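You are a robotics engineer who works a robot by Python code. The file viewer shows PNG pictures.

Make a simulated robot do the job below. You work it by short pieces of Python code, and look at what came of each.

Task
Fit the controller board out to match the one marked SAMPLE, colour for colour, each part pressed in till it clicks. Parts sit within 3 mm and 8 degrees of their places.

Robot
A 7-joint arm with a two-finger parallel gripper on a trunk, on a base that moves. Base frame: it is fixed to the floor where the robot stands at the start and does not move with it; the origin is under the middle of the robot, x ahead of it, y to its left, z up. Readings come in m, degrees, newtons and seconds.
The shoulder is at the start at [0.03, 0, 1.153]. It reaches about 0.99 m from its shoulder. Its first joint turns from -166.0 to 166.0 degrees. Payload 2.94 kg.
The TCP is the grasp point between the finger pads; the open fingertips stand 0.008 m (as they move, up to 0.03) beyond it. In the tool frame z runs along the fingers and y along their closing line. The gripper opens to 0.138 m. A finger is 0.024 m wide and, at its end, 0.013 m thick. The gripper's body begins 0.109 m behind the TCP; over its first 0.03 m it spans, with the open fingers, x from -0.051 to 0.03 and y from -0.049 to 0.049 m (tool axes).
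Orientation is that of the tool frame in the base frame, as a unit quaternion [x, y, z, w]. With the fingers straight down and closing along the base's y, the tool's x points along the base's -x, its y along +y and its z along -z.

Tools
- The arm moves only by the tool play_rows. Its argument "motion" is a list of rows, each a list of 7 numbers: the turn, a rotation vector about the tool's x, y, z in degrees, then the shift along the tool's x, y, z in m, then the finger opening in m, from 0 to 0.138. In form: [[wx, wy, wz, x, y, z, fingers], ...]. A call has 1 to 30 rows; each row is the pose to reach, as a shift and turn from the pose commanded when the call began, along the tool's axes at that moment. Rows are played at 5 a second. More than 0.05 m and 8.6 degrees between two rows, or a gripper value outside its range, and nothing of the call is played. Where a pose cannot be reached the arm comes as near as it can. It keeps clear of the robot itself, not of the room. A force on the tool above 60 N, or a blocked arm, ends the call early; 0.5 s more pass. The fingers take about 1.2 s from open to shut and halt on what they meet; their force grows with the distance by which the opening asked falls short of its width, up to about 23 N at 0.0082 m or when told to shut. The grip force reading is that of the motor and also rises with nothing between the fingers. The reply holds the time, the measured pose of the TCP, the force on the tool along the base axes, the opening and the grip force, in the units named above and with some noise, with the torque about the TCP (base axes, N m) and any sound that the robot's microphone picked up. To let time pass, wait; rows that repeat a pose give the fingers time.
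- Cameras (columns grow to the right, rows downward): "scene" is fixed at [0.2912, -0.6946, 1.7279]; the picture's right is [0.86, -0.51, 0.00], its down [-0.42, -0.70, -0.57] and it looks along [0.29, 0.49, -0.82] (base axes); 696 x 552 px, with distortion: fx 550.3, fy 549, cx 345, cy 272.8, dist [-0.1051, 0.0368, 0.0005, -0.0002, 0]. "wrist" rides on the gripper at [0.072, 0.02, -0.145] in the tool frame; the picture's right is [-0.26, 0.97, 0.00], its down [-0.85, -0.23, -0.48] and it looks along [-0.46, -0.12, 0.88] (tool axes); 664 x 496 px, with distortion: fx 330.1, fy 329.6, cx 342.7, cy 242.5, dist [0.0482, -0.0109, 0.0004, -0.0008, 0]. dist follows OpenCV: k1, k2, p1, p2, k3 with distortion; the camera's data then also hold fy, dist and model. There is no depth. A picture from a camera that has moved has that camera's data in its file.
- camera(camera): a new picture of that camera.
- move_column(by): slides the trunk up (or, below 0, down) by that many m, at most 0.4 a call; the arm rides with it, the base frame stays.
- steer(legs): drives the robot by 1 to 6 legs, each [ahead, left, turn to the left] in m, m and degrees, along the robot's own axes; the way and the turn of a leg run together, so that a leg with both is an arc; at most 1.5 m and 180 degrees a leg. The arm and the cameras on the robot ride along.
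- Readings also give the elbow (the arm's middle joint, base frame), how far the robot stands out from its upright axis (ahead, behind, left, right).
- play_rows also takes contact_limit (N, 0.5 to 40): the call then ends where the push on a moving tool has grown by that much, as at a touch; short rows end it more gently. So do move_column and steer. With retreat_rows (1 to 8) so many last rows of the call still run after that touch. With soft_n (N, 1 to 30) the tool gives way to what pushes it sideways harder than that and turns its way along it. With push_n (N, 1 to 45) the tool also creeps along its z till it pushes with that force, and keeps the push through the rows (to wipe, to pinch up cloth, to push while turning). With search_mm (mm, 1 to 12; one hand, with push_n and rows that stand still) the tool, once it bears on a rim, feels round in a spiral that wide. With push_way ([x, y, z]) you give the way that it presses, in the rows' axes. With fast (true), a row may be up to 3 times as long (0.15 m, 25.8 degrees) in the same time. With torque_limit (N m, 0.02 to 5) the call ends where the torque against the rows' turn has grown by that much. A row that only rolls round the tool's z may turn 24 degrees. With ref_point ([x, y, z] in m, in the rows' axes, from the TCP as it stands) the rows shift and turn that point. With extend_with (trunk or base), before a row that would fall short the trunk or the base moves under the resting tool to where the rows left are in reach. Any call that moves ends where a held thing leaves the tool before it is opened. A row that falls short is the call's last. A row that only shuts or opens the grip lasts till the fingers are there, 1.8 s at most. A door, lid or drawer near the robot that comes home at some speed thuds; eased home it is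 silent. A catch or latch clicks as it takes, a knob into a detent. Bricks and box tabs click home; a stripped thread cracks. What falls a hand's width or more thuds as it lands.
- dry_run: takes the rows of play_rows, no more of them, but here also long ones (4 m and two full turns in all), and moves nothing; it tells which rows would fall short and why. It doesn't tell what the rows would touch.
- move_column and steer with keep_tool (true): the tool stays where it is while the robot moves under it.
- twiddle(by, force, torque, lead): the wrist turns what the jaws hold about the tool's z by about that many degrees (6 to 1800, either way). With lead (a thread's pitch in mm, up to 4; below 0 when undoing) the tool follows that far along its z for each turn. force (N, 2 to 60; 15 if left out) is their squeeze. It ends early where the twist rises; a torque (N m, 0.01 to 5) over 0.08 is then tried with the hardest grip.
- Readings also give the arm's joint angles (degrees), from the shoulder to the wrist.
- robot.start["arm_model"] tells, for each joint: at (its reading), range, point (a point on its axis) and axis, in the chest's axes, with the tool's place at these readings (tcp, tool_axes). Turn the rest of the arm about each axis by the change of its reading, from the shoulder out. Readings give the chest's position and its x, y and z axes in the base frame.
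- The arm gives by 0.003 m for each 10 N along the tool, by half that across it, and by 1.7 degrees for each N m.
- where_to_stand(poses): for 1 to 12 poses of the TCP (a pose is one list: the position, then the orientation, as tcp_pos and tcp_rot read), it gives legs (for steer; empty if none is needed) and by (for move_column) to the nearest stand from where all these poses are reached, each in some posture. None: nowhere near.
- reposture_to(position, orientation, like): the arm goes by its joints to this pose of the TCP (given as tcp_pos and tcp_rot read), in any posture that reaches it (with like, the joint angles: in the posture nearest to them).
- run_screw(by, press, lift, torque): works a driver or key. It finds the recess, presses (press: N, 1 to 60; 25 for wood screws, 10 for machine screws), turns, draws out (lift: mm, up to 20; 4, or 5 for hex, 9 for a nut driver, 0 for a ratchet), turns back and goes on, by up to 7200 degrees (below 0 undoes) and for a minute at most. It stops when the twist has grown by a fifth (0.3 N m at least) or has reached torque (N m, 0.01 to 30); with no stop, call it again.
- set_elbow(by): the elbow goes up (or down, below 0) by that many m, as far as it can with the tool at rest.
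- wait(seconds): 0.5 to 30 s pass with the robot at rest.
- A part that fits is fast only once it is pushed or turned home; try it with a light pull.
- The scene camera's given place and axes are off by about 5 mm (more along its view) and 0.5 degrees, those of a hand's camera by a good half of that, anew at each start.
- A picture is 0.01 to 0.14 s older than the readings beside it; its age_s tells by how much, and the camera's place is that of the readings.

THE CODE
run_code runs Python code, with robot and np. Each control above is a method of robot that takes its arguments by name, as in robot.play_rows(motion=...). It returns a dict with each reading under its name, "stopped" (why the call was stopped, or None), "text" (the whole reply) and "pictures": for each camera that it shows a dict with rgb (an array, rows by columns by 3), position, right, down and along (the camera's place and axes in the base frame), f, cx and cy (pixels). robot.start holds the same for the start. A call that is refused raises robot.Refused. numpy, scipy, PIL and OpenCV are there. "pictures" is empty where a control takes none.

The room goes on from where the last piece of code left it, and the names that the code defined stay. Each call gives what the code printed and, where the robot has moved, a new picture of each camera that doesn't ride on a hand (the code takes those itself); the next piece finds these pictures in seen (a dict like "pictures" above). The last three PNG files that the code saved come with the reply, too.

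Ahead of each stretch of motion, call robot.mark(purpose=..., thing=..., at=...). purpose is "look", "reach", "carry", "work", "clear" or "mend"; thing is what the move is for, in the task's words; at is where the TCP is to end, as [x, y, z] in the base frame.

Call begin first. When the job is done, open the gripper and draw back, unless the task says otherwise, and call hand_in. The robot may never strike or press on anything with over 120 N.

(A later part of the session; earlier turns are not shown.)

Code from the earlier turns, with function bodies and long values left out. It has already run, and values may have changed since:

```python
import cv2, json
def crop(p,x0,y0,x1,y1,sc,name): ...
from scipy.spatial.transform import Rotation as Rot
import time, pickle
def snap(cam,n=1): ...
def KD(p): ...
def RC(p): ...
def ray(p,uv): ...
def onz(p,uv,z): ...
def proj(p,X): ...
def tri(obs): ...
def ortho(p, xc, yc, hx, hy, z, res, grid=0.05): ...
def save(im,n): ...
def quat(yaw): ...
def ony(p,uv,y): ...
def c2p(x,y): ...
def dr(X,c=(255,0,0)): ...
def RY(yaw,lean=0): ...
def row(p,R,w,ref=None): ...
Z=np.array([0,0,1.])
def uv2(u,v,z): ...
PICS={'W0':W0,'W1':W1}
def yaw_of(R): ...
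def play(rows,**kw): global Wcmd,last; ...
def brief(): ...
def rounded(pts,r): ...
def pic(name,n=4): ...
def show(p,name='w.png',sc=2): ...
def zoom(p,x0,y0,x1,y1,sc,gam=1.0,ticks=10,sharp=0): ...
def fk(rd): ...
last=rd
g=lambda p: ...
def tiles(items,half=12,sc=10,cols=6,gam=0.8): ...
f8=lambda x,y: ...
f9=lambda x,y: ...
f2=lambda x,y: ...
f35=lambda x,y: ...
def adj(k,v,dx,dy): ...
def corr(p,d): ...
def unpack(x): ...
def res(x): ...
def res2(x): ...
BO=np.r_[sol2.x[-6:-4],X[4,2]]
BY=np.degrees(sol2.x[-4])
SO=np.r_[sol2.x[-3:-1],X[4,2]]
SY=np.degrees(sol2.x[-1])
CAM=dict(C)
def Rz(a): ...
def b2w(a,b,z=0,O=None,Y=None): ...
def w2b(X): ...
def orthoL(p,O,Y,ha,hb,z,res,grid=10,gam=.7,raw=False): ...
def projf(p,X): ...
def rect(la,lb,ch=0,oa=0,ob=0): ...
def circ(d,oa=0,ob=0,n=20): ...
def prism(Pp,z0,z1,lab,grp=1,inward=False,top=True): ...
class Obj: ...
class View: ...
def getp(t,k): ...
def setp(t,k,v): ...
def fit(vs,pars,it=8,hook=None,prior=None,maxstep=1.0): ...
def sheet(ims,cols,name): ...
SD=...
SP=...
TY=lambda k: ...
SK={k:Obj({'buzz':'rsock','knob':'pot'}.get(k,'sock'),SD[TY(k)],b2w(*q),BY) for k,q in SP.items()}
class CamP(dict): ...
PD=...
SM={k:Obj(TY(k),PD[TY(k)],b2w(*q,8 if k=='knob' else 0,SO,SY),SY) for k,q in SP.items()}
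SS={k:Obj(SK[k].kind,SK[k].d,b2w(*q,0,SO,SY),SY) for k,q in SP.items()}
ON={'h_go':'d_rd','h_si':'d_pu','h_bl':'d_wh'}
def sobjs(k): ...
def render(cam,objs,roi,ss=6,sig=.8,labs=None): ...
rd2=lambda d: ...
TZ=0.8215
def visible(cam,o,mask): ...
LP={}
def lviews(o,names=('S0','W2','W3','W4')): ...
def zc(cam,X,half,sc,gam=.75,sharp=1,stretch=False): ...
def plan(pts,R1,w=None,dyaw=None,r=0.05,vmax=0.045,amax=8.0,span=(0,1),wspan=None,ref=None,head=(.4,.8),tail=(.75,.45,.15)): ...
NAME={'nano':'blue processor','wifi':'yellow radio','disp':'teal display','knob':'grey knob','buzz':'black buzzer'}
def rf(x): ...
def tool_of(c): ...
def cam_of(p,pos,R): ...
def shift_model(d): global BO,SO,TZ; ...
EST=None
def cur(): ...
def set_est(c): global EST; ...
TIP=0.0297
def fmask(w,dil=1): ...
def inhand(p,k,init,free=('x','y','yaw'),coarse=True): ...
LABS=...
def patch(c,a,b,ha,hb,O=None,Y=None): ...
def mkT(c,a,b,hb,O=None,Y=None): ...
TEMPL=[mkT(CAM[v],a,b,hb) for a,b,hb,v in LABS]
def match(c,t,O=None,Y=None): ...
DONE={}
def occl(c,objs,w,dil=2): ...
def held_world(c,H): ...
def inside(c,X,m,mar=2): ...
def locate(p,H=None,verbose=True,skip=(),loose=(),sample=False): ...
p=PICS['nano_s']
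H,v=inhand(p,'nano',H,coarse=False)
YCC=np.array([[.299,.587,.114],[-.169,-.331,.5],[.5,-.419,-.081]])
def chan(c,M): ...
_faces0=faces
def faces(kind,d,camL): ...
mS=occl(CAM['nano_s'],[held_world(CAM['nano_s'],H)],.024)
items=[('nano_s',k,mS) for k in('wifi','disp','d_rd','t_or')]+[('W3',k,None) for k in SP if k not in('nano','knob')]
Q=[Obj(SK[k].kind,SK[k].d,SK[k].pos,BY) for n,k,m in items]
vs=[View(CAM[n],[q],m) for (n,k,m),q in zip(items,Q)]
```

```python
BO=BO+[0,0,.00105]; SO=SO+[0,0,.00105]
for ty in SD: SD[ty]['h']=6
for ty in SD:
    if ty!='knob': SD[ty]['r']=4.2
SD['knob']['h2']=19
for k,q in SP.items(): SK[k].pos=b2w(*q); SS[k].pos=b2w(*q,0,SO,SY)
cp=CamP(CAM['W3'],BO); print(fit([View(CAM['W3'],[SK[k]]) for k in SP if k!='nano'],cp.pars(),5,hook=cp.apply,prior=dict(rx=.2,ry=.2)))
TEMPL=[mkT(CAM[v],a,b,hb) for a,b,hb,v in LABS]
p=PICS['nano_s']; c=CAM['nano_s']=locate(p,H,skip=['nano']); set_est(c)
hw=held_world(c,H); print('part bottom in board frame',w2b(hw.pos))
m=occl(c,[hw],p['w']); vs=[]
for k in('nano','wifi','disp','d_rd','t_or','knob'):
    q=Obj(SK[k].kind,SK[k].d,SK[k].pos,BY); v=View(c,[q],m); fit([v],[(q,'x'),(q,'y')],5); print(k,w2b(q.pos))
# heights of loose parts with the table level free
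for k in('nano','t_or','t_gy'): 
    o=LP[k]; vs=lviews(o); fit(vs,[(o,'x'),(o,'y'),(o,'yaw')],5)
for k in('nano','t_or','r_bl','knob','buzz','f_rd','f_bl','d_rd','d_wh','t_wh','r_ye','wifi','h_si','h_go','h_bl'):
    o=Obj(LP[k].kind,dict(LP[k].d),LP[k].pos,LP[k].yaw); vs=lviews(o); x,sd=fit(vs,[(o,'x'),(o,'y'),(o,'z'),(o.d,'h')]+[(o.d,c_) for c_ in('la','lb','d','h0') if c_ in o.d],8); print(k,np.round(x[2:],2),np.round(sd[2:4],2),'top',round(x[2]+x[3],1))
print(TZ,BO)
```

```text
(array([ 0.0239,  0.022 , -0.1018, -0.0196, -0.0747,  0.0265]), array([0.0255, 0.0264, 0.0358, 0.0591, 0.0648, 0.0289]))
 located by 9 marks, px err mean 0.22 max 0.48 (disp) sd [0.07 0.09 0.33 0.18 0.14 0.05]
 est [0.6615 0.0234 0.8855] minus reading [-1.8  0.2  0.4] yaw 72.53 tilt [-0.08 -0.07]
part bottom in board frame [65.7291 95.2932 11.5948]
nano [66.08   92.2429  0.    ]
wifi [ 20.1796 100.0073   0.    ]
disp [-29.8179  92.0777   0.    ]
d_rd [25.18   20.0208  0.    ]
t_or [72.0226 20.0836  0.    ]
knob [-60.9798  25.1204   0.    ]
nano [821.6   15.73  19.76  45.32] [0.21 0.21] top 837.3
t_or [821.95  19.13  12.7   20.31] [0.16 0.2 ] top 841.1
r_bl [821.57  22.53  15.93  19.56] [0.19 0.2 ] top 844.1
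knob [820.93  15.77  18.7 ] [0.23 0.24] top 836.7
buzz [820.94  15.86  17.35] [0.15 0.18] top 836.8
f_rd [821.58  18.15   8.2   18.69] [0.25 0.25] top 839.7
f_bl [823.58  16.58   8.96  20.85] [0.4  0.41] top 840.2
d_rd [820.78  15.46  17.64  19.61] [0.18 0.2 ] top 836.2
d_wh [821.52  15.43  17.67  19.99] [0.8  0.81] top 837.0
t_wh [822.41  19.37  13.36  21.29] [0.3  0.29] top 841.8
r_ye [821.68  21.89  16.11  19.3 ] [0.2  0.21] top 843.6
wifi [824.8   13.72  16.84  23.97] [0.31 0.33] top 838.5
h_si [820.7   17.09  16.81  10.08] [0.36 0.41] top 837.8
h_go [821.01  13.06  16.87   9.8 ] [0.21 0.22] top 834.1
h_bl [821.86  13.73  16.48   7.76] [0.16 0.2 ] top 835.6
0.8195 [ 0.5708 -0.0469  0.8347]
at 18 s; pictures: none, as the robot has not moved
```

```python
TZ=0.820
for ty,h in dict(nano=17.3,term=21.2,relay=24,buzz=17,fuse=20,drv=16.7,knob=16.8,wifi=17,sink=16.5,disp=18).items(): PD[ty]['h']=h
PD['sink']['h0']=10; PD['fuse']['la']=8.6; PD['knob']['d']=18.4
Obj.zlo=1.2
for o in list(SK.values())+list(SS.values()): o.zlo=-99
for o in LP.values(): o.pos[2]=TZ
H.pos[2]=-.0386; H,v=inhand(p,'nano',H,coarse=False)
def target(k,H,dz,pos=None,yaw=None):
    # tool pose that puts the held part's foot dz above its seat
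    R=RY((BY if yaw is None else yaw)-H.yaw); M=(R*RY(0).inv()).as_matrix()
    return (SK[k].pos if pos is None else pos)+[0,0,dz]-M@H.pos,R
T,R=target('nano',H,.0078); print(T,cur()[0])
rows=plan([T],R,head=(1,),tail=(.5,.1)); play(rows); brief()
p=pic('nano_s2',4); c=CAM['nano_s2']=locate(p,H,skip=['nano']); set_est(c); print('foot',w2b(held_world(c,H).pos))
save(zoom(p,270,130,410,290,6,.7),'a.png')
```

```text
in hand [  1.32  -0.03 -38.6 ] yaw -89.89 tx 0.00 ty 0.00 sd [0.03 0.02 0.07] rms 12.5
[0.6607 0.0201 0.8811] [0.6615 0.0234 0.8855]
t 18.8 p [0.6608 0.0195 0.8814] yaw 72.59 tilt [-0.18 -0.14] F [1.6, 0.5, -0.8] T [0.0, 0.0, 0.03] w 0.024 g 22.9 q [-3.1, 56.6, 44.4, 86.7, -45.0, 55.8, -28.9] {"joints allow a turn about the tool's z of": [270.0, -150.0]}
 located by 10 marks, px err mean 0.44 max 1.91 (knob) sd [0.07 0.09 0.34 0.23 0.15 0.04]
 est [0.6604 0.0197 0.8815] minus reading [-0.4  0.2  0.1] yaw 72.49 tilt [0.02 0.12]
foot [65.8369 91.6017  8.2167]
at 19 s; pictures: scene, a.png
```

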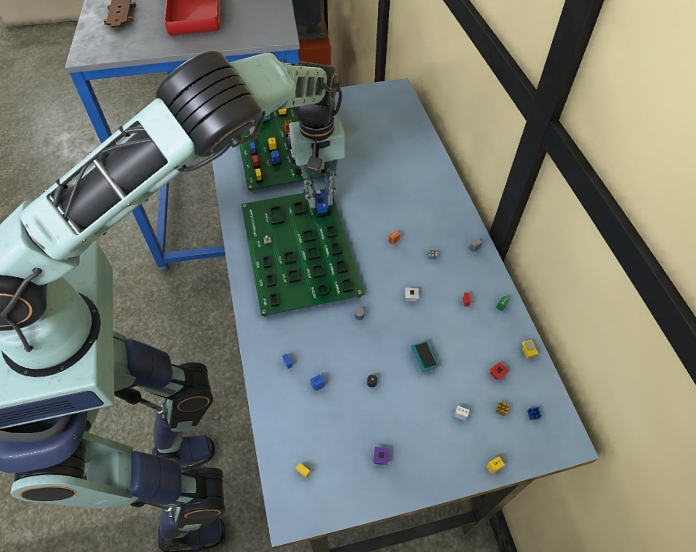

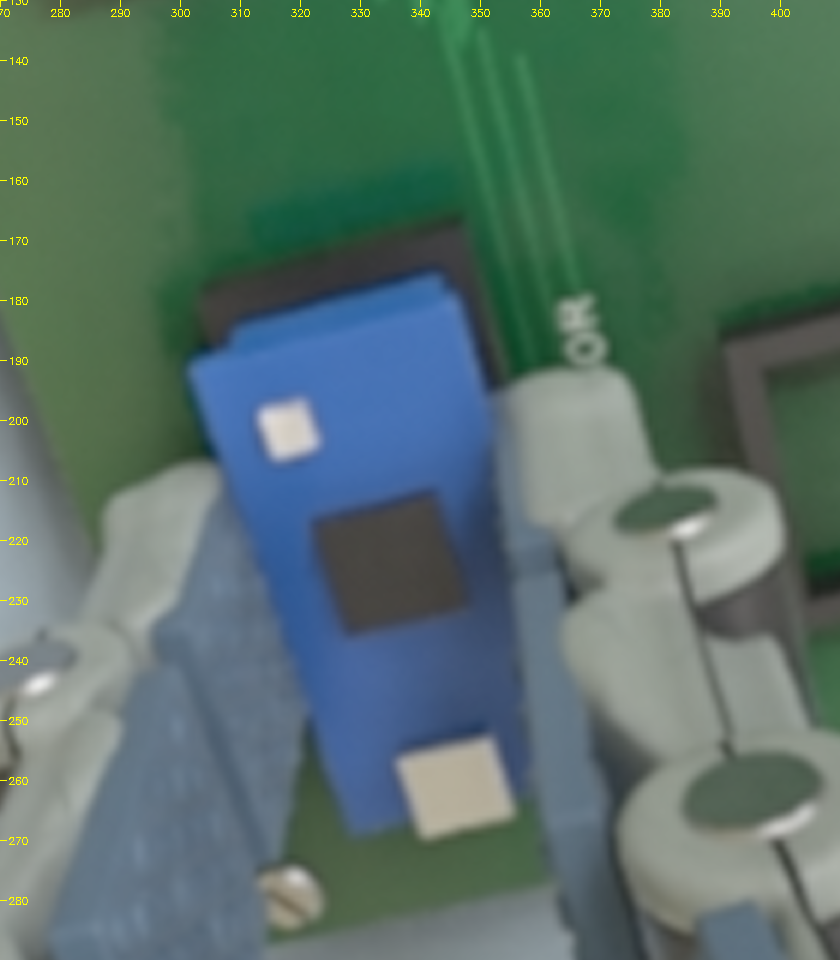

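```python
T,R=target('nano',H,0); robot.mark(purpose='work',thing=NAME['nano'],at=list(T))
rows=[row(T+[0,0,dz/1000],R,0) for dz in(6.5,4.5,2.5,0.5,-1,-2.5,-4)]
play(rows,contact_limit=16); print(last['text'])
p=pic('nano_p',4); H1,v=inhand(p,'nano',H,coarse=False); c=CAM['nano_p']=locate(p,H,skip=['nano','knob']); set_est(c); print('foot',w2b(held_world(c,H1).pos))
save(zoom(p,270,130,410,290,6,.7),'a.png')
```

```text
time: 20.4
tcp_pos: [0.6611, 0.0203, 0.8711]
tcp_rot: [-0.595, 0.804, 0.001, 0.0]
force: [-0.1, 0.7, 5.9]
ft_torque: [0.15, -0.05, -0.01]
width: 0.024
grip_force: 23.2
joint angles: [-3.5, 57.6, 43.9, 86.5, -45.5, 54.9, -29.1]
elbow: [0.4285, -0.1704, 1.325]
joints allow a turn about the tool's z of: [270.0, -150.0]
trunk travel left (down, up): [-0.373, 0.081]
robot x, y, heading: [0.0895, -0.1093, -16.8]
stands out: [0.56, 0.283, 0.345, 0.283]
chest position: [0.087, -0.1119, 1.153]
chest axes: [[0.9557, -0.2944, 0.0005], [0.2944, 0.9557, 0.0003], [-0.0006, -0.0001, 1.0]]
heard: snap
 in hand [  1.4   -0.05 -38.6 ] yaw -89.87 tx 0.00 ty 0.00 sd [0.02 0.02 0.08] rms 12.8
 located by 9 marks, px err mean 0.27 max 0.57 (wifi) sd [0.06 0.08 0.32 0.18 0.14 0.04]
 est [0.661  0.0205 0.8721] minus reading [-0.1  0.2  1. ] yaw 72.98 tilt [0.03 0.15]
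foot [66.1431 92.6568 -1.2484]
at 20 s; pictures: scene, a.png
```

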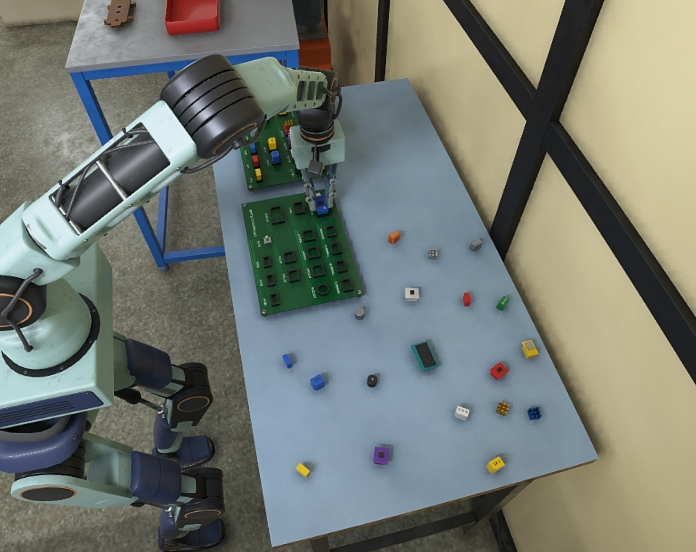

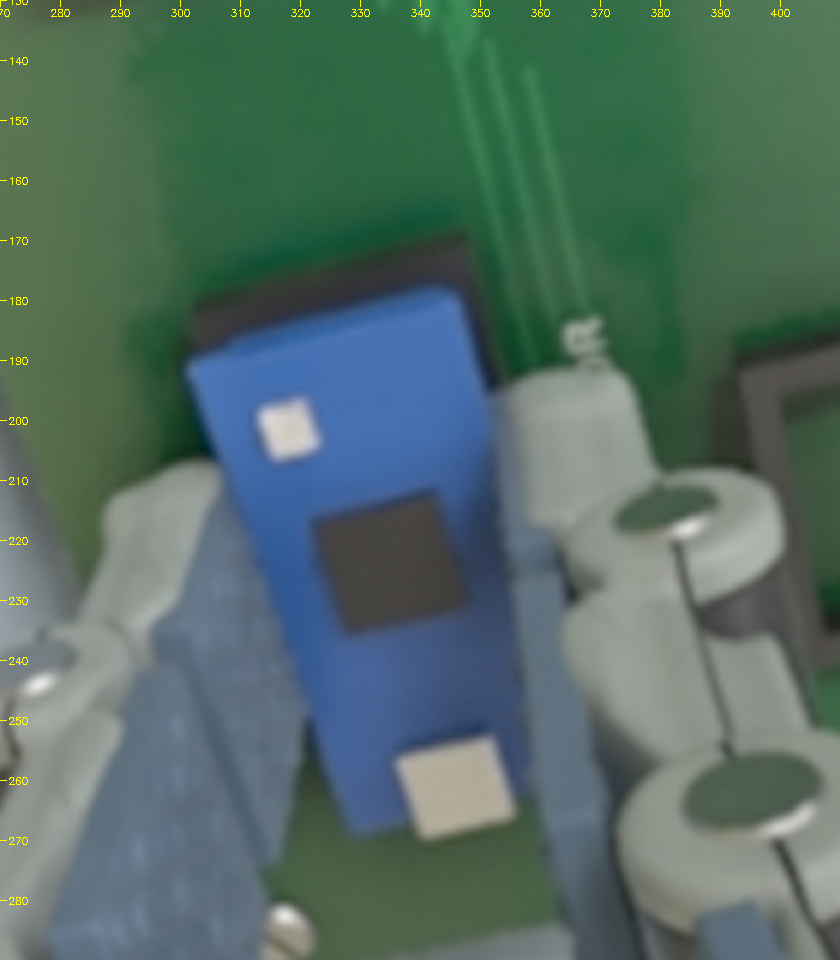

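```python
play([[0,0,0,0,0,-.003,0]]*3); brief()
p=pic('nano_q',4); H1,v=inhand(p,'nano',H,coarse=False); c=locate(p,H,skip=['nano','knob']); set_est(c); print('foot',w2b(held_world(c,H1).pos))
```

```text
t 21.1 p [0.6611 0.0203 0.8711] yaw 73.01 tilt [-0.07  0.09] F [1.0, 2.0, 0.3] T [0.1, -0.08, -0.02] w 0.024 g 23.0 q [-3.3, 57.4, 43.9, 86.8, -45.5, 54.8, -29.1] {'mean force': [1.26, 1.71, 0.04], "joints allow a turn about the tool's z of": [270.0, -150.0]}
 in hand [  1.48  -0.07 -38.6 ] yaw -89.90 tx 0.00 ty 0.00 sd [0.02 0.02 0.07] rms 12.6
 located by 9 marks, px err mean 0.27 max 0.54 (wifi) sd [0.06 0.08 0.33 0.18 0.14 0.04]
 est [0.661  0.0205 0.8721] minus reading [-0.1  0.2  1. ] yaw 72.99 tilt [0.04 0.16]
foot [66.1564 92.7398 -1.2266]
at 21 s; pictures: scene
```

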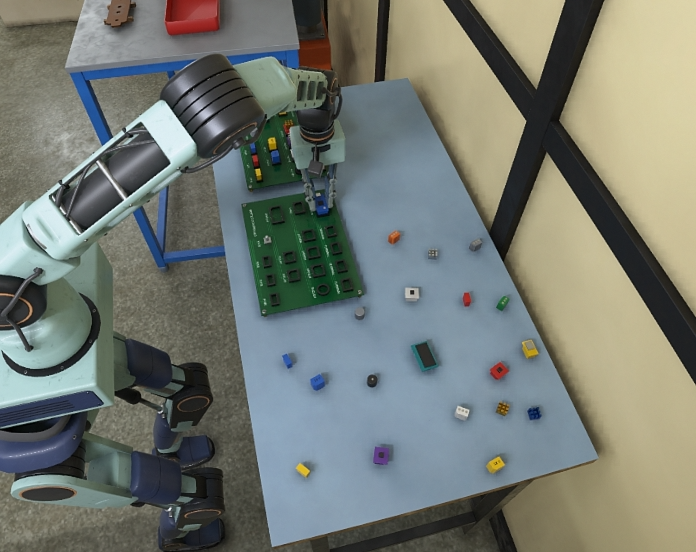

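```python
play([[0,0,0,0,0,-.0015,0]]*3); brief()
p=pic('nano_q',4); H1,v=inhand(p,'nano',H,coarse=False); c=locate(p,H,skip=['nano','knob']); set_est(c); print('foot',w2b(held_world(c,H1).pos))
```

```text
t 21.8 p [0.6611 0.0203 0.8711] yaw 73.01 tilt [-0.07  0.09] F [3.0, 2.1, -4.0] T [0.13, -0.07, -0.04] w 0.024 g 22.8 q [-3.3, 57.3, 43.9, 86.8, -45.4, 54.7, -29.1] {'mean force': [2.31, 2.61, -3.35], "joints allow a turn about the tool's z of": [270.0, -150.0]}
 in hand [  1.46  -0.06 -38.6 ] yaw -89.88 tx 0.00 ty 0.00 sd [0.02 0.02 0.07] rms 12.8
 located by 9 marks, px err mean 0.27 max 0.58 (wifi) sd [0.06 0.08 0.32 0.18 0.14 0.04]
 est [0.661  0.0205 0.8721] minus reading [-0.1  0.2  1. ] yaw 72.99 tilt [0.03 0.16]
foot [66.1473 92.717  -1.2143]
at 22 s; pictures: scene
```

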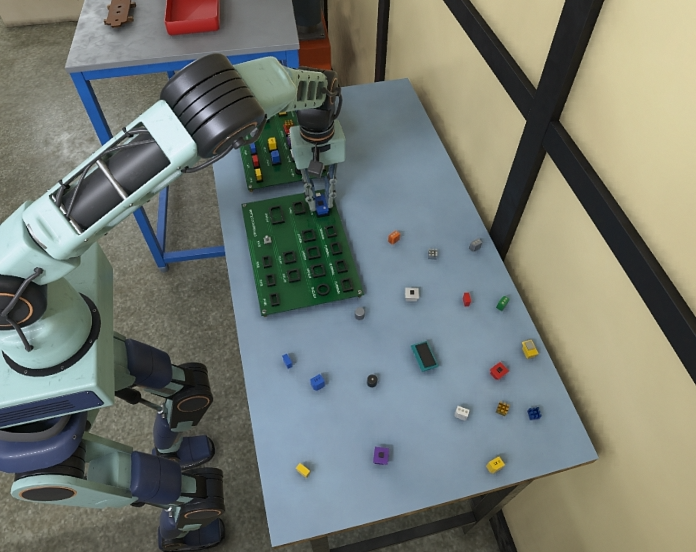

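```python
TZ=0.8212; Obj.zlo=-99
for ty,h in dict(nano=16,term=20,relay=22.7,buzz=15.8,fuse=18.7,drv=15.5,knob=15.7,wifi=15.8,sink=15.5,disp=17).items(): PD[ty]['h']=h
PD['sink']['h0']=9
for o in LP.values(): o.pos[2]=TZ
def seat(k):
    o=Obj(TY(k),PD[TY(k)],SK[k].pos,BY); o.zlo=6; DONE[k]=o
def gwidth(k,dl):
    d=PD[TY(k)]
    if 'd' in d: return d['d']/1000
    return (d.get('pb',d.get('lb',d['la'])) if dl%180==0 else d.get('pa',d['la']))/1000
def checked(rows):
    t=robot.dry_run(motion=rows)['text']
    if 'every row' not in t or len(rows)>30: raise RuntimeError(str(len(rows))+t)
    return rows
ZT=0.925
def go_hover(k,dl,prev=None,psi=None,dyaw=None,rel=.005,extra=.014):
    global CURK,DL,PSI
    o=LP[k]; PSI=o.yaw+dl if psi is None else psi; CURK=k; DL=dl
    T=o.pos+[0,0,PD[TY(k)]['h']/1000+.014+TIP]
    if prev:
        p0,_=cur(); robot.mark(purpose='clear',thing=NAME[prev],at=list(p0))
        play([[0,0,0,0,0,0,max(last['width']+rel,.0125)]])
    p0,_=cur(); robot.mark(purpose='reach',thing=NAME[k],at=list(o.pos+[0,0,.039]))
    L=np.linalg.norm(T[:2]-p0[:2]); up=max(ZT-p0[2],.025); tot=L+up+max(ZT-T[2],0)
    rows=plan([p0+[0,0,up+.005],[T[0],T[1],ZT]],RY(PSI)) if False else plan([p0+[0,0,up+.005],[T[0],T[1],ZT],T],RY(PSI),w=gwidth(k,dl)+extra,dyaw=dyaw,r=.032,span=(.028/tot,.93),wspan=(.028/tot,.7),vmax=.04)
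    play(checked(rows)); brief(); return see_part(k)
def see_part(k):
    global EST
    p=pic(k+'_h',5); c=cam_of(p,p['tcp'],Rot.from_quat(p['rot'])); o=LP[k]; m=fmask(p['w']); cp=CamP(c,o.pos)
    fit([View(c,[o],m,sig=2.5,band=6,pad=12)],cp.pars()[:2],5,hook=cp.apply)
    v=View(c,[o],m); y0=o.yaw; fit([v],cp.pars()[:2]+([] if k in('knob','buzz') else [(o,'yaw')]),8,hook=cp.apply); CAM[k+'_h']=c; set_est(c)
    o2=Obj(o.kind,o.d,o.pos,o.yaw+180); v2=View(c,[o2],m); fit([v2],[(o2,'x'),(o2,'y')],3)
    print(' part yaw %.1f -> %.1f, rms %.1f (half-turned %.1f), off'%(y0,o.yaw,v.rms(),v2.rms()),np.round((o.pos-cur()[0])*1000,1))
    save(np.hstack([p['rgb'],v.pic(496),v.pic(496,False)]),'a.png')
seat('nano'); go_hover('t_or',0,'nano')
```

```text
t 25.4 p [ 0.7541 -0.1274  0.8878] yaw 99.98 tilt [-0.22 -0.26] F [0.4, 0.4, -0.2] T [-0.01, 0.04, -0.03] w 0.0348 g 0.1 q [6.5, 67.2, 48.4, 63.8, -48.3, 68.1, -77.0] {"joints allow a turn about the tool's z of": [290.0, -100.0]}
 est [ 0.7532 -0.1271  0.8878] minus reading [-0.9  0.3 -0. ] yaw 99.98 tilt [-0.22 -0.26]
 part yaw 99.8 -> 100.8, rms 6.5 (half-turned 15.9), off [ -0.8   0.4 -66.6]
at 25 s; pictures: scene, a.png
```

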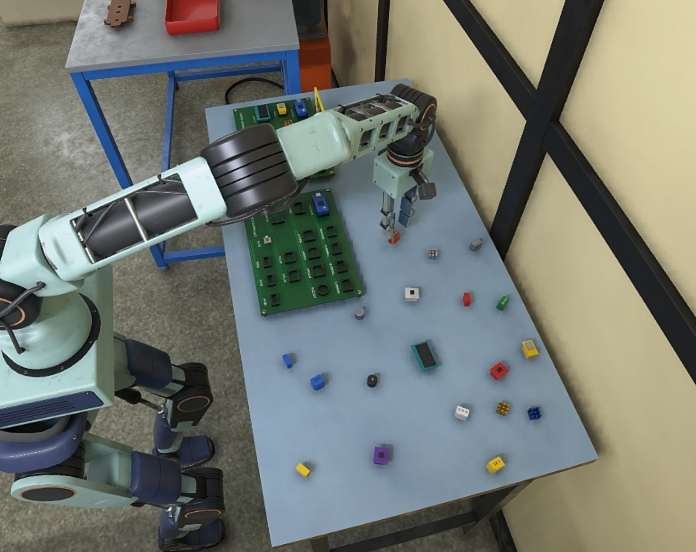

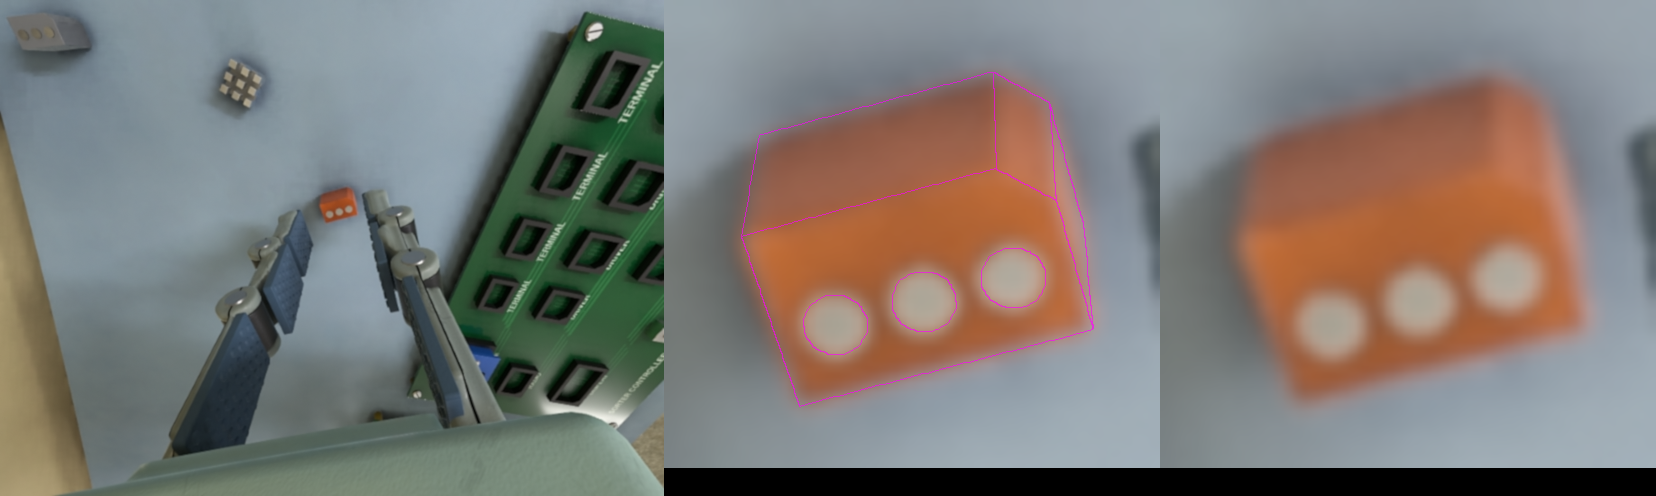

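```python
c=CAM['t_or_h']=locate(PICS['t_or_h'],skip=['knob'])
for n in('nano_h','nano_g'): CAM[n]=locate(PICS[n],loose=['t_or','t_gy']+(['nano'] if n=='nano_h' else []),verbose=False) if False else CAM[n]
o=LP['t_or']; vs=[View(CAM[n],[o],fmask(PICS[n]['w'])) for n in('t_or_h','nano_s','nano_p')]+[View(CAM[n],[o]) for n in('W3','W4','S0')]
x,sd=fit(vs,[(o,q) for q in('x','y','z','yaw')]+[(o.d,q) for q in o.d],8); print(o.pos,o.yaw,rd2(o.d),np.round(sd,2)); o.pos[2]=TZ
ims=[v.pic(250) for v in vs]
o=LP['h_si']; vs=[View(CAM[n],[o]) for n in('t_or_h','nano_h','nano_g','W3','S0')]
x,sd=fit(vs,[(o,q) for q in('x','y','yaw')]+[(o.d,q) for q in o.d],8); print(o.pos,o.yaw,rd2(o.d),np.round(sd,2))
sheet(ims+[v.pic(250) for v in vs],6,'b.png'); set_est(c)
def grasp(k,tip=.0095):
    global H,GZ
    o=LP[k]; T=o.pos+[0,0,tip+TIP]; psi=PSI if k in('knob','buzz') else o.yaw+DL
    rows=plan([T],RY(psi),vmax=.014,head=(.6,),tail=(.7,.25)); rows+=[rows[-1][:6]+[0.0]]
    play(rows); brief(); p=pic(k+'_g',4); GZ=(tip+TIP+last['tcp_pos'][2]-TZ)/2
    H,v=inhand(p,k,Obj(o.kind,o.d,[0,0,-GZ],-DL))
    if last['grip_force']<15 or abs(last['width']-gwidth(k,DL))>.003: show(p,'a.png'); raise RuntimeError('grip')
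def carry(k,dyaw=None,dz=.011,pos=None,zt=None):
    T,R=target(k,H,dz,pos); p0,_=cur(); zt=zt or ZT
    if k in('knob','buzz'): R=RY(PLACE); T=SK[k].pos+[0,0,dz]-(R*RY(0).inv()).apply(H.pos)
    robot.mark(purpose='carry',thing=NAME[k],at=list(T-[0,0,.011]))
    L=np.linalg.norm(T[:2]-p0[:2]); tot=L+zt-p0[2]+zt-T[2]
    rows=plan([[p0[0],p0[1],zt],[T[0],T[1],zt],T],R,dyaw=dyaw,span=(.015/tot,1-.02/tot),r=.03,vmax=.04)
    play(checked(rows)); brief(); see_held(k,'_s')
def see_held(k,suf,fitH=True):
    global H
    p=pic(k+suf,4); H1,v=inhand(p,k,H,('x','y') if k in('knob','buzz') else ('x','y','yaw'),coarse=False)
    if fitH: H=H1
    c=CAM[k+suf]=locate(p,H1,skip=[k,'knob']); set_est(c); hw=held_world(c,H1); kk=ON.get(k,k)
    print(' foot off',np.round(w2b(hw.pos)-[*SP[kk],0],2),'yaw off %.2f'%((yaw_of(cur()[1])+H1.yaw-BY+180)%360-180))
    save(np.hstack([p['rgb'],v.pic(496),zoom(p,285,160,385,260,4.96,.7,0)]),'a.png')
grasp('t_or'); carry('t_or')
```

```text
located by 11 marks, px err mean 0.13 max 0.17 (53,-72) sd [0.22 0.22 0.44 0.11 0.14 0.09]
[ 0.7523 -0.1265  0.8226] 100.81997582588293 {'la': 12.8, 'lb': 20.6, 'ch': 3.1, 'h': 18.9, 'sd': 4.6, 'sa': 0.9, 'sb': 6.2} [0.03 0.03 0.09 0.13 0.05 0.06 0.08 0.09 0.05 0.04 0.03]
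[ 0.7983 -0.2004  0.8212] -35.51147264223771 {'la': 17.0, 'h0': 8.7, 'h': 12.9, 'pw': 3.5} [0.02 0.02 0.11 0.04 0.08 0.04 0.02]
 est [ 0.7534 -0.127   0.888 ] minus reading [-0.7  0.4  0.2] yaw 99.87 tilt [-0.24 -0.14]
t 27.2 p [ 0.7529 -0.1272  0.8603] yaw 100.71 tilt [0.23 0.1 ] F [-1.3, 0.1, 0.4] T [0.01, -0.02, 0.0] w 0.0211 g 22.4 q [6.5, 69.0, 47.3, 64.9, -49.2, 64.9, -77.1] {"joints allow a turn about the tool's z of": [290.0, -100.0]}
 in hand [  0.67  -0.32 -39.15] yaw -0.51 tx 0.00 ty 0.00 sd [0.04 0.04 0.38] rms 7.7
t 31.2 p [ 0.6434 -0.049   0.8857] yaw -16.79 tilt [-0.05 -0.34] F [0.0, 0.5, -0.6] T [0.01, 0.0, 0.01] w 0.0211 g 22.1 q [-6.1, 46.3, 26.6, 94.2, -27.1, 46.1, 44.5] {"joints allow a turn about the tool's z of": [190.0, -240.0]}
 in hand [  0.62  -0.23 -39.15] yaw -2.09 tx 0.00 ty 0.00 sd [0.04 0.04 0.31] rms 14.0
 located by 20 marks, px err mean 0.11 max 0.34 (r_bl) sd [0.05 0.06 0.18 0.07 0.1  0.03]
 est [ 0.6435 -0.0481  0.8856] minus reading [ 0.1  0.9 -0.1] yaw -16.95 tilt [-0.06 -0.34]
 foot off [-1.5  -0.04 11.77] yaw off -1.76
at 31 s; pictures: scene, b.png, a.png
```

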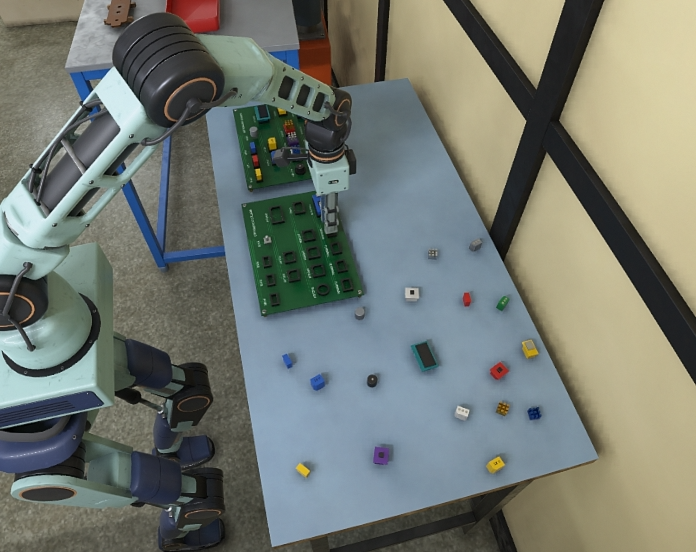

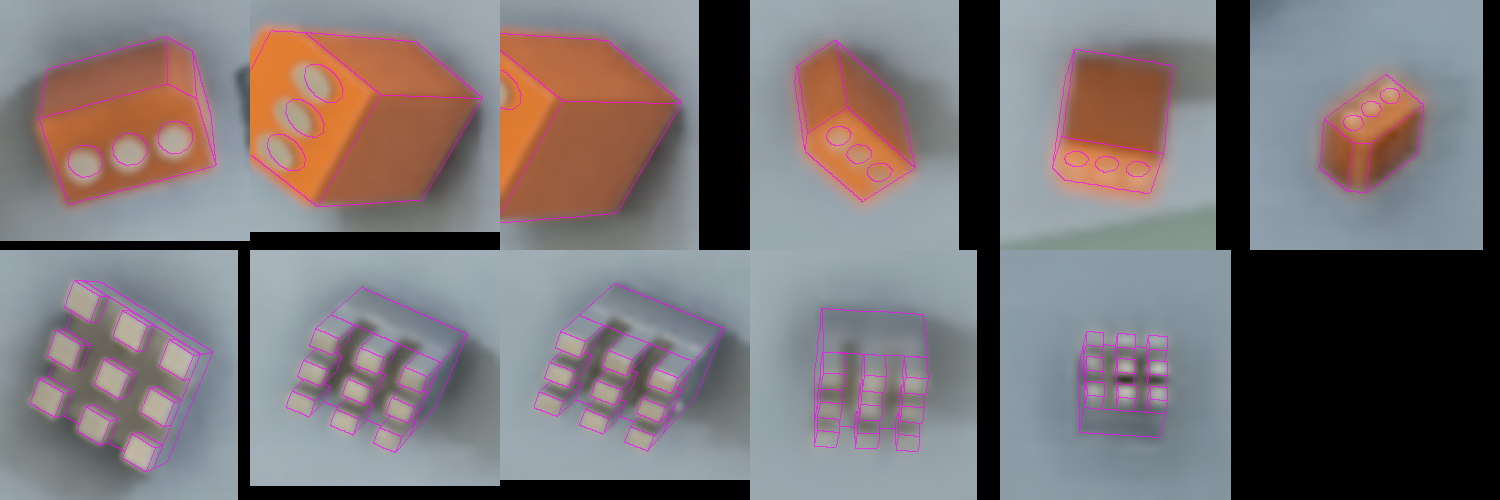

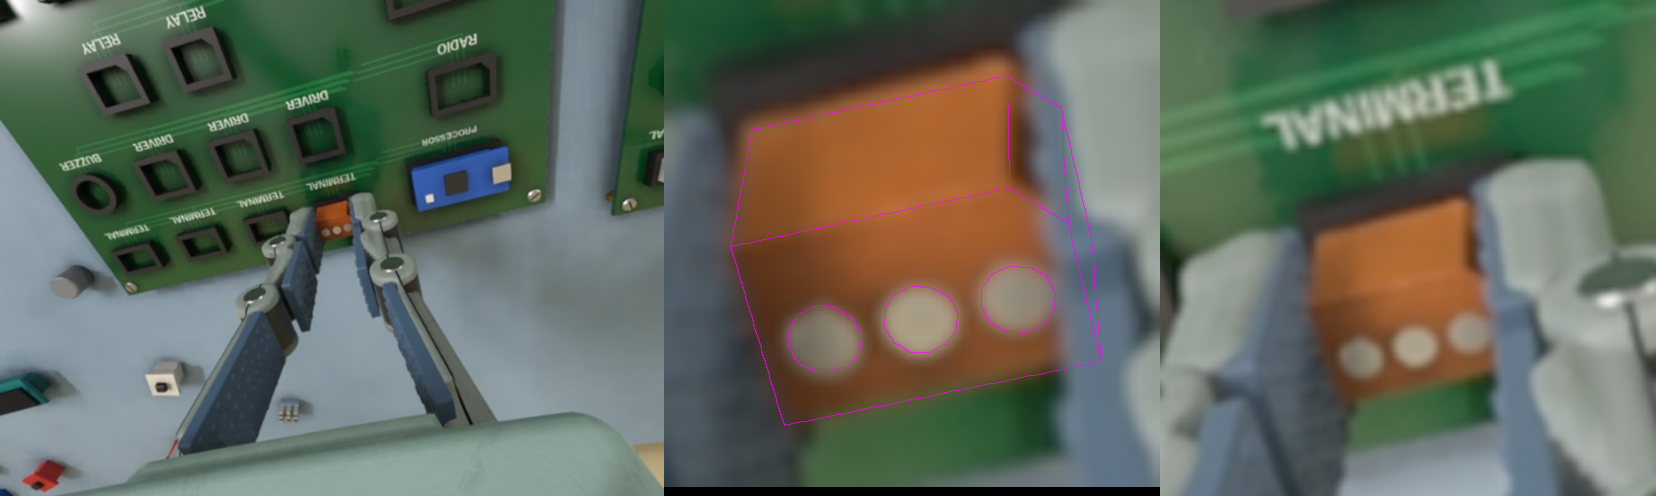

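```python
PD['term'].update(la=13,lb=21,ch=3.2,h=20.5,sa=1.5); H.yaw=0
vs=[View(cam_of(PICS[n],[0,0,0],RY(0)),[H],fmask(PICS[n]['w'])) for n in('t_or_g','t_or_s')]
print(fit(vs,[(H,'x'),(H,'y'),(H,'yaw')]+[(H.d,q) for q in('la','h','sa','sb')],8)); 
ims=[v.pic(400) for v in vs]
S2=dict(CAM['S0']); q=snap('scene',6); S2['rgbf']=q['rgbf']; S2['rgb']=q['rgb']
o=Obj('nano',PD['nano'],SK['nano'].pos,BY); o.zlo=6
vs=[View(CAM[n],[SK['nano'],o],fmask(PICS[n]['w'])) for n in('t_or_s','t_or_h')]
print(fit(vs,[(o,q) for q in('x','y','z','yaw')],8)[1],w2b(o.pos),o.yaw)
o=SM['nano']; o.zlo=6; vs2=[View(CAM[n],[SS['nano'],o]) for n in('W4','S0')]; fit(vs2,[(o,'z')],6); print('sample',(o.pos-SO)[2])
sheet(ims+[v.pic(400) for v in vs+vs2],3,'a.png')
```

```text
(array([ 1.1176, -0.2141, -0.8792,  9.6837, 19.6639,  0.1075,  6.2017]), array([0.1022, 0.0448, 0.3085, 0.1963, 0.2207, 0.0853, 0.0417]))
Traceback (most recent call last):
  File "code40", line 8, in <module>
    vs=[View(CAM[n],[SK['nano'],o],fmask(PICS[n]['w'])) for n in('t_or_s','t_or_h')]
        ~~~~^^^^^^^^^^^^^^^^^^^^^^^^^^^^^^^^^^^^^^^^^^^
  File "code17", line 61, in __init__
    s.cam=cam; s.objs=objs; s.sig=sig or (.45 if cam['f']>500 else .8); s.excl=excl; s.band=band; s.pad=pad; s.incl=incl; s.setup()
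                                                                                                                          ~~~~~~~^^
  File "code17", line 70, in setup
    B=(np.maximum(0,1-abs(xx[:,None]-gx)/g)[:,None,:]*np.maximum(0,1-abs(yy[:,None]-gy)/g)[:,:,None]).reshape(len(xx),-1)
ValueError: cannot reshape array of size 0 into shape (0,newaxis)
at 31 s; pictures: none, as the robot has not moved
```

```python
def _setup(s):
    uv=np.vstack([projf(s.cam,o.pos+np.vstack([np.vstack(f[0]) for f in faces(o.kind,o.d,Z)])@o.M().T/1000) for o in s.objs]); Hh,Ww=s.cam['rgb'].shape[:2]
    s.roi=x0,y0,x1,y1=(max(0,int(uv[:,0].min())-s.pad),max(0,int(uv[:,1].min())-s.pad),min(Ww,int(uv[:,0].max())+s.pad+1),min(Hh,int(uv[:,1].max())+s.pad+1))
    s.im=s.cam['rgbf'][y0:y1,x0:x1]; cov,L=render(s.cam,s.objs,s.roi,sig=.3)
    m=cv2.distanceTransform((cov.max(2)>.9).astype(np.uint8),cv2.DIST_L2,3)<=s.band+.6
    if s.excl is not None: m&=~s.excl[y0:y1,x0:x1]
    s.m=m; yy,xx=np.nonzero(m); g=9.
    gx=np.arange(0,x1-x0+g,g); gy=np.arange(0,y1-y0+g,g)
    B=(np.maximum(0,1-abs(xx[:,None]-gx)/g)[:,None,:]*np.maximum(0,1-abs(yy[:,None]-gy)/g)[:,:,None]).reshape(len(xx),-1)
    s.B=B[:,(B*cov[m][:,:1]).sum(0)>.05]; s.y=s.im[m].astype(float)@YCC.T*[1.5,1.8,1.8]; s.w=np.ones(len(xx)); s.xy=np.c_[xx,yy]/12.
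def _res(s,full=False):
    cov,L=render(s.cam,s.objs,s.roi,sig=s.sig); rs=[]
    for cv_,ch in((cov,[0]),(cv2.GaussianBlur(cov,(0,0),1.25 if s.cam['f']<500 else .7).reshape(cov.shape),[1,2])):
        c=cv_[s.m].astype(float); n=c.shape[1]; cf=c[:,1:]; big=cf[:,cf.sum(0)>1e-3]; mu=big.T@s.xy/big.sum(0)[:,None]
        dx=s.xy[:,:1]-mu[:,0]; dy=s.xy[:,1:]-mu[:,1]
        A=np.c_[c[:,:1],1-c[:,:1],cf,s.B*c[:,:1],big*dx,big*dy]; Aw=A*s.w[:,None]; lam=np.r_[1e-6,1e-6,np.full(n-1,.1),np.full(s.B.shape[1],.5),np.full(2*big.shape[1],3.)]
        y=s.y[:,ch]; co=np.linalg.solve(Aw.T@Aw+np.diag(lam),Aw.T@(y*s.w[:,None])); rs.append(A@co-y)
    r=np.hstack(rs)
    if full: return r,L
    return (r*s.w[:,None]).ravel()
View.setup=_setup; View.res=_res
PD['term'].update(la=13,lb=21,ch=3.2,h=20.5,sa=1.5,sb=6.2); H.yaw=0; H.pos[:2]=[.0003,-.0002]
t=time.time()
def hv(n,H): return View(cam_of(PICS[n],[0,0,0],RY(0)),[H],fmask(PICS[n]['w'],2))
o=LP['t_or']; o2=Obj('term',o.d,o.pos,o.yaw); o3=Obj('term',o.d,o.pos,o.yaw)
vs=[hv(n,H) for n in('t_or_g','t_or_s')]+[View(CAM['t_or_h'],[o]),View(CAM['nano_s'],[o2]),View(CAM['nano_g'],[o3])]
print(fit(vs,[(H,'x'),(H,'y'),(H,'yaw')]+[(H.d,q) for q in H.d]+[(q,a) for q in(o,o2,o3) for a in 'xy'],8)); print(rd2(H.d),time.time()-t)
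ims=[v.pic(350) for v in vs]
o=Obj('nano',PD['nano'],SK['nano'].pos,BY); o.zlo=6
vs=[View(CAM[n],[SK['nano'],o],fmask(PICS[n]['w'])) for n in('t_or_s',)]+[View(S2,[SK['nano'],o])]
print(fit(vs,[(o,q) for q in('x','y','z','yaw')],8)[1],w2b(o.pos),o.yaw)
o=SM['nano']; o.zlo=6; vs2=[View(CAM[n],[SS['nano'],o]) for n in('W4',)]; fit(vs2,[(o,'z')],6); print('sample',(o.pos-SO)[2])
sheet(ims+[v.pic(350) for v in vs+vs2],4,'a.png')
```

```text
(array([  -0.0797,   -0.1802,   -0.116 ,   12.904 ,   20.7602,    2.866 ,   20.1773,    4.713 ,    1.0326,    6.2336,  752.5819, -126.2808,  752.5188,
       -126.6633,  752.7472, -126.2749]), array([0.0552, 0.0401, 0.3088, 0.0648, 0.0742, 0.0831, 0.0842, 0.0431, 0.043 , 0.0269, 0.0493, 0.0647, 0.0762, 0.0528, 0.0541, 0.0565]))
{'la': 12.9, 'lb': 20.8, 'ch': 2.9, 'h': 20.2, 'sd': 4.7, 'sa': 1.0, 'sb': 6.2} 4.312018632888794
[0.0632 0.0285 0.1163 0.0936] [65.6843 91.7676  2.2589] -16.954048070201377
sample 0.001389031814061359
at 31 s; pictures: a.png
```

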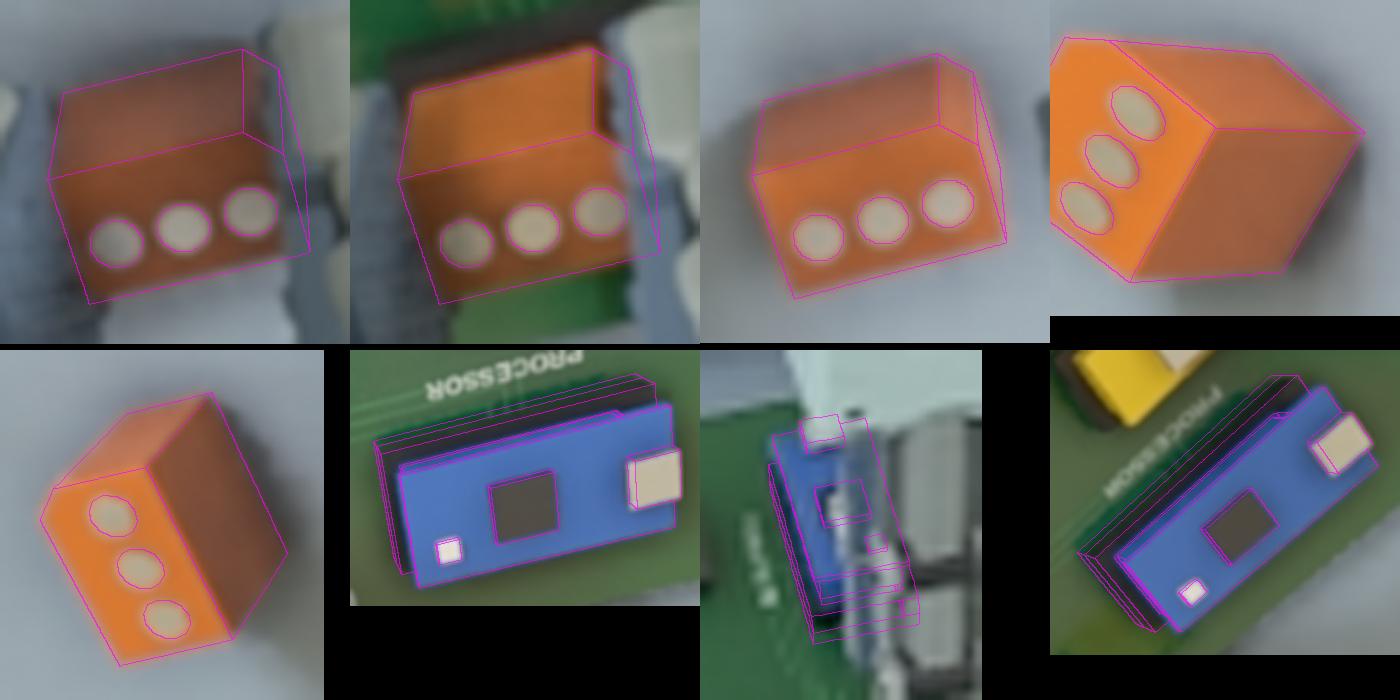

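```python
def inhand(p,k,init,free=('x','y'),coarse=True):
    c=cam_of(p,[0,0,0],RY(0)); o=Obj(TY(k),PD[TY(k)],init.pos,init.yaw); o.tx,o.ty=init.tx,init.ty; m=fmask(p['w'],2)
    if coarse: fit([View(c,[o],m,sig=1.6,band=4,pad=10)],[(o,'x'),(o,'y')],3,prior=dict(y=.1))
    v=View(c,[o],m); x,sd=fit([v],[(o,q) for q in free],8,prior=dict(yaw=.3,y=.15))
    print(' in hand',np.round(o.pos*1000,2),'yaw %.2f tx %.2f ty %.2f'%(o.yaw,o.tx,o.ty),'sd',np.round(sd,2),'rms %.1f'%v.rms()); return o,v
def heard(): return [l for l in last['text'].split('\n') if l.startswith('heard')]
def tgt(k,dz,pos=None,yaw=None):
    if k in('knob','buzz'):
        R=RY(yaw_of(cur()[1])); return (SK[k].pos if pos is None else pos)+[0,0,dz]-(R*RY(0).inv()).apply(H.pos),R
    return target(k,H,dz,pos,yaw)
def press(k,zs=(9,7.8,6.3,4.5,2.5,0.5,-1.5,-3.5,-5),lim=18,pos=None,yaw=None):
    T,R=tgt(k,0,pos,yaw); robot.mark(purpose='work',thing=NAME[k],at=list(T))
    play([row(T+[0,0,dz/1000],R,0) for dz in zs],contact_limit=lim); brief(); print(heard()); see_held(k,'_p',False)
    return bool(heard())
def pull(k):
    z0=last['tcp_pos'][2]; d=max(last['force'][2],0)/2200+.0017
    play([[0,0,0,0,0,-d,0]]*3); print('pull',last['mean force'],'rose %.1f mm'%((last['tcp_pos'][2]-z0)*1000),heard())
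    return last['mean force'][2]<-1.3
see_held('t_or','_s')
if press('t_or'): pull('t_or')
```

```text
in hand [ -0.08  -0.21 -39.15] yaw -0.03 tx 0.00 ty 0.00 sd [0.05 0.04 0.24] rms 7.6
 located by 20 marks, px err mean 0.11 max 0.27 (r_bl) sd [0.05 0.06 0.18 0.07 0.1  0.03]
 est [ 0.6435 -0.0481  0.8856] minus reading [ 0.1  0.9 -0.1] yaw -16.95 tilt [-0.07 -0.34]
 foot off [-2.2  -0.01 11.74] yaw off 0.31
t 33.2 p [ 0.6466 -0.0491  0.874 ] yaw -17.02 tilt [ 0.21 -0.15] F [-1.3, 0.2, 11.5] T [-0.14, 0.08, -0.04] w 0.0211 g 23.4 q [-6.3, 47.6, 26.0, 93.9, -27.4, 44.8, 44.4] {"joints allow a turn about the tool's z of": [190.0, -240.0], 'heard': 'snap'}
['heard: snap']
 in hand [  0.12  -0.19 -39.15] yaw 0.04 tx 0.00 ty 0.00 sd [0.06 0.05 0.25] rms 7.5
 located by 19 marks, px err mean 0.10 max 0.23 (buzz) sd [0.04 0.06 0.17 0.07 0.1  0.03]
 est [ 0.6456 -0.0492  0.8747] minus reading [-1.  -0.1  0.7] yaw -16.99 tilt [ 0.17 -0.08]
 foot off [ 0.38 -0.24  0.88] yaw off 0.34
pull [0.21, 0.52, -1.79] rose 0.0 mm []
at 34 s; pictures: scene, a.png
```

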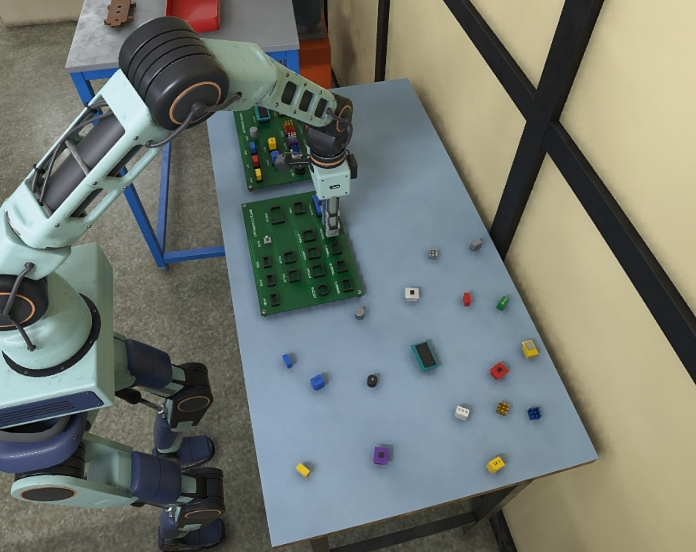

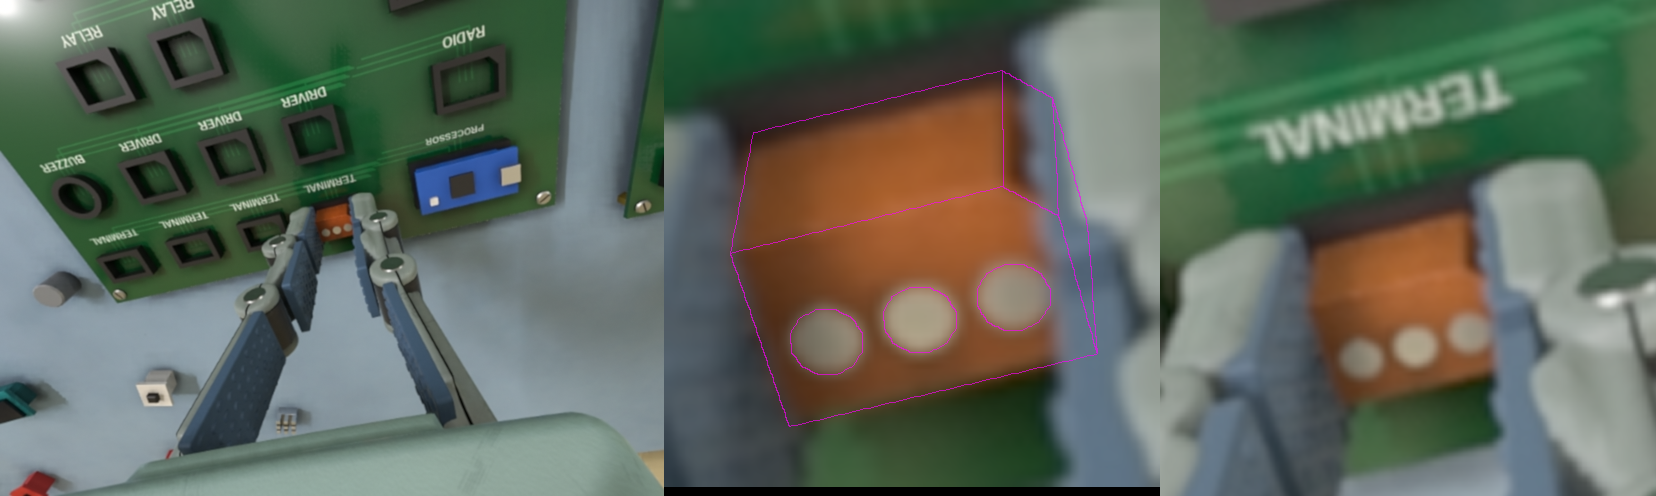

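```python
seat('t_or')
def keyviews(k,names,half=24,sc=8,name='a.png'):
    o=LP[k]; ims=[]
    for n in names:
        c=CAM[n]; m=None if n[0] in 'SW' else fmask(PICS[n]['w']); out=[]
        for f in(0,180):
            q=Obj(o.kind,o.d,o.pos,o.yaw+f); v=View(c,[q],m); fit([v],[(q,'x'),(q,'y'),(q,'yaw')],6); out.append((v,round(v.rms(),2),round(q.yaw,1)))
        print(k,n,[x[1:] for x in out]); ims+=[out[0][0].pic(330,False),out[0][0].pic(330),out[1][0].pic(330)]
    save(np.hstack([np.vstack(ims[i:i+3]) for i in range(0,len(ims),3)]),name)
o=LP['d_wh']; vs=[View(CAM[n],[o]) for n in('t_or_s','t_or_p','W3','S0')]+lviews(LP['d_rd'])+lviews(LP['d_pu'])
fit(vs,[(LP[k],q) for k in('d_wh','d_rd','d_pu') for q in('x','y','yaw')]+[(o.d,q) for q in('h','pa','pb','ca','cb','cz')],5); print(rd2(o.d))
keyviews('d_wh',['t_or_s','t_or_p','W3','S0'])
```

```text
{'la': 18, 'lb': 21, 'ch': 4, 'h': 15.9, 'pt': 1.6, 'pa': 22.9, 'pb': 26.3, 'ca': 7.9, 'cb': 7.7, 'oa': 0, 'ob': 0, 'cz': 3.5}
d_wh t_or_s [(4.47, 57.5), (4.35, 237.4)]
d_wh t_or_p [(5.07, 58.0), (4.98, 237.8)]
d_wh W3 [(5.96, 57.1), (5.88, 237.5)]
d_wh S0 [(4.83, 57.1), (4.78, 237.0)]
at 34 s; pictures: a.png
```

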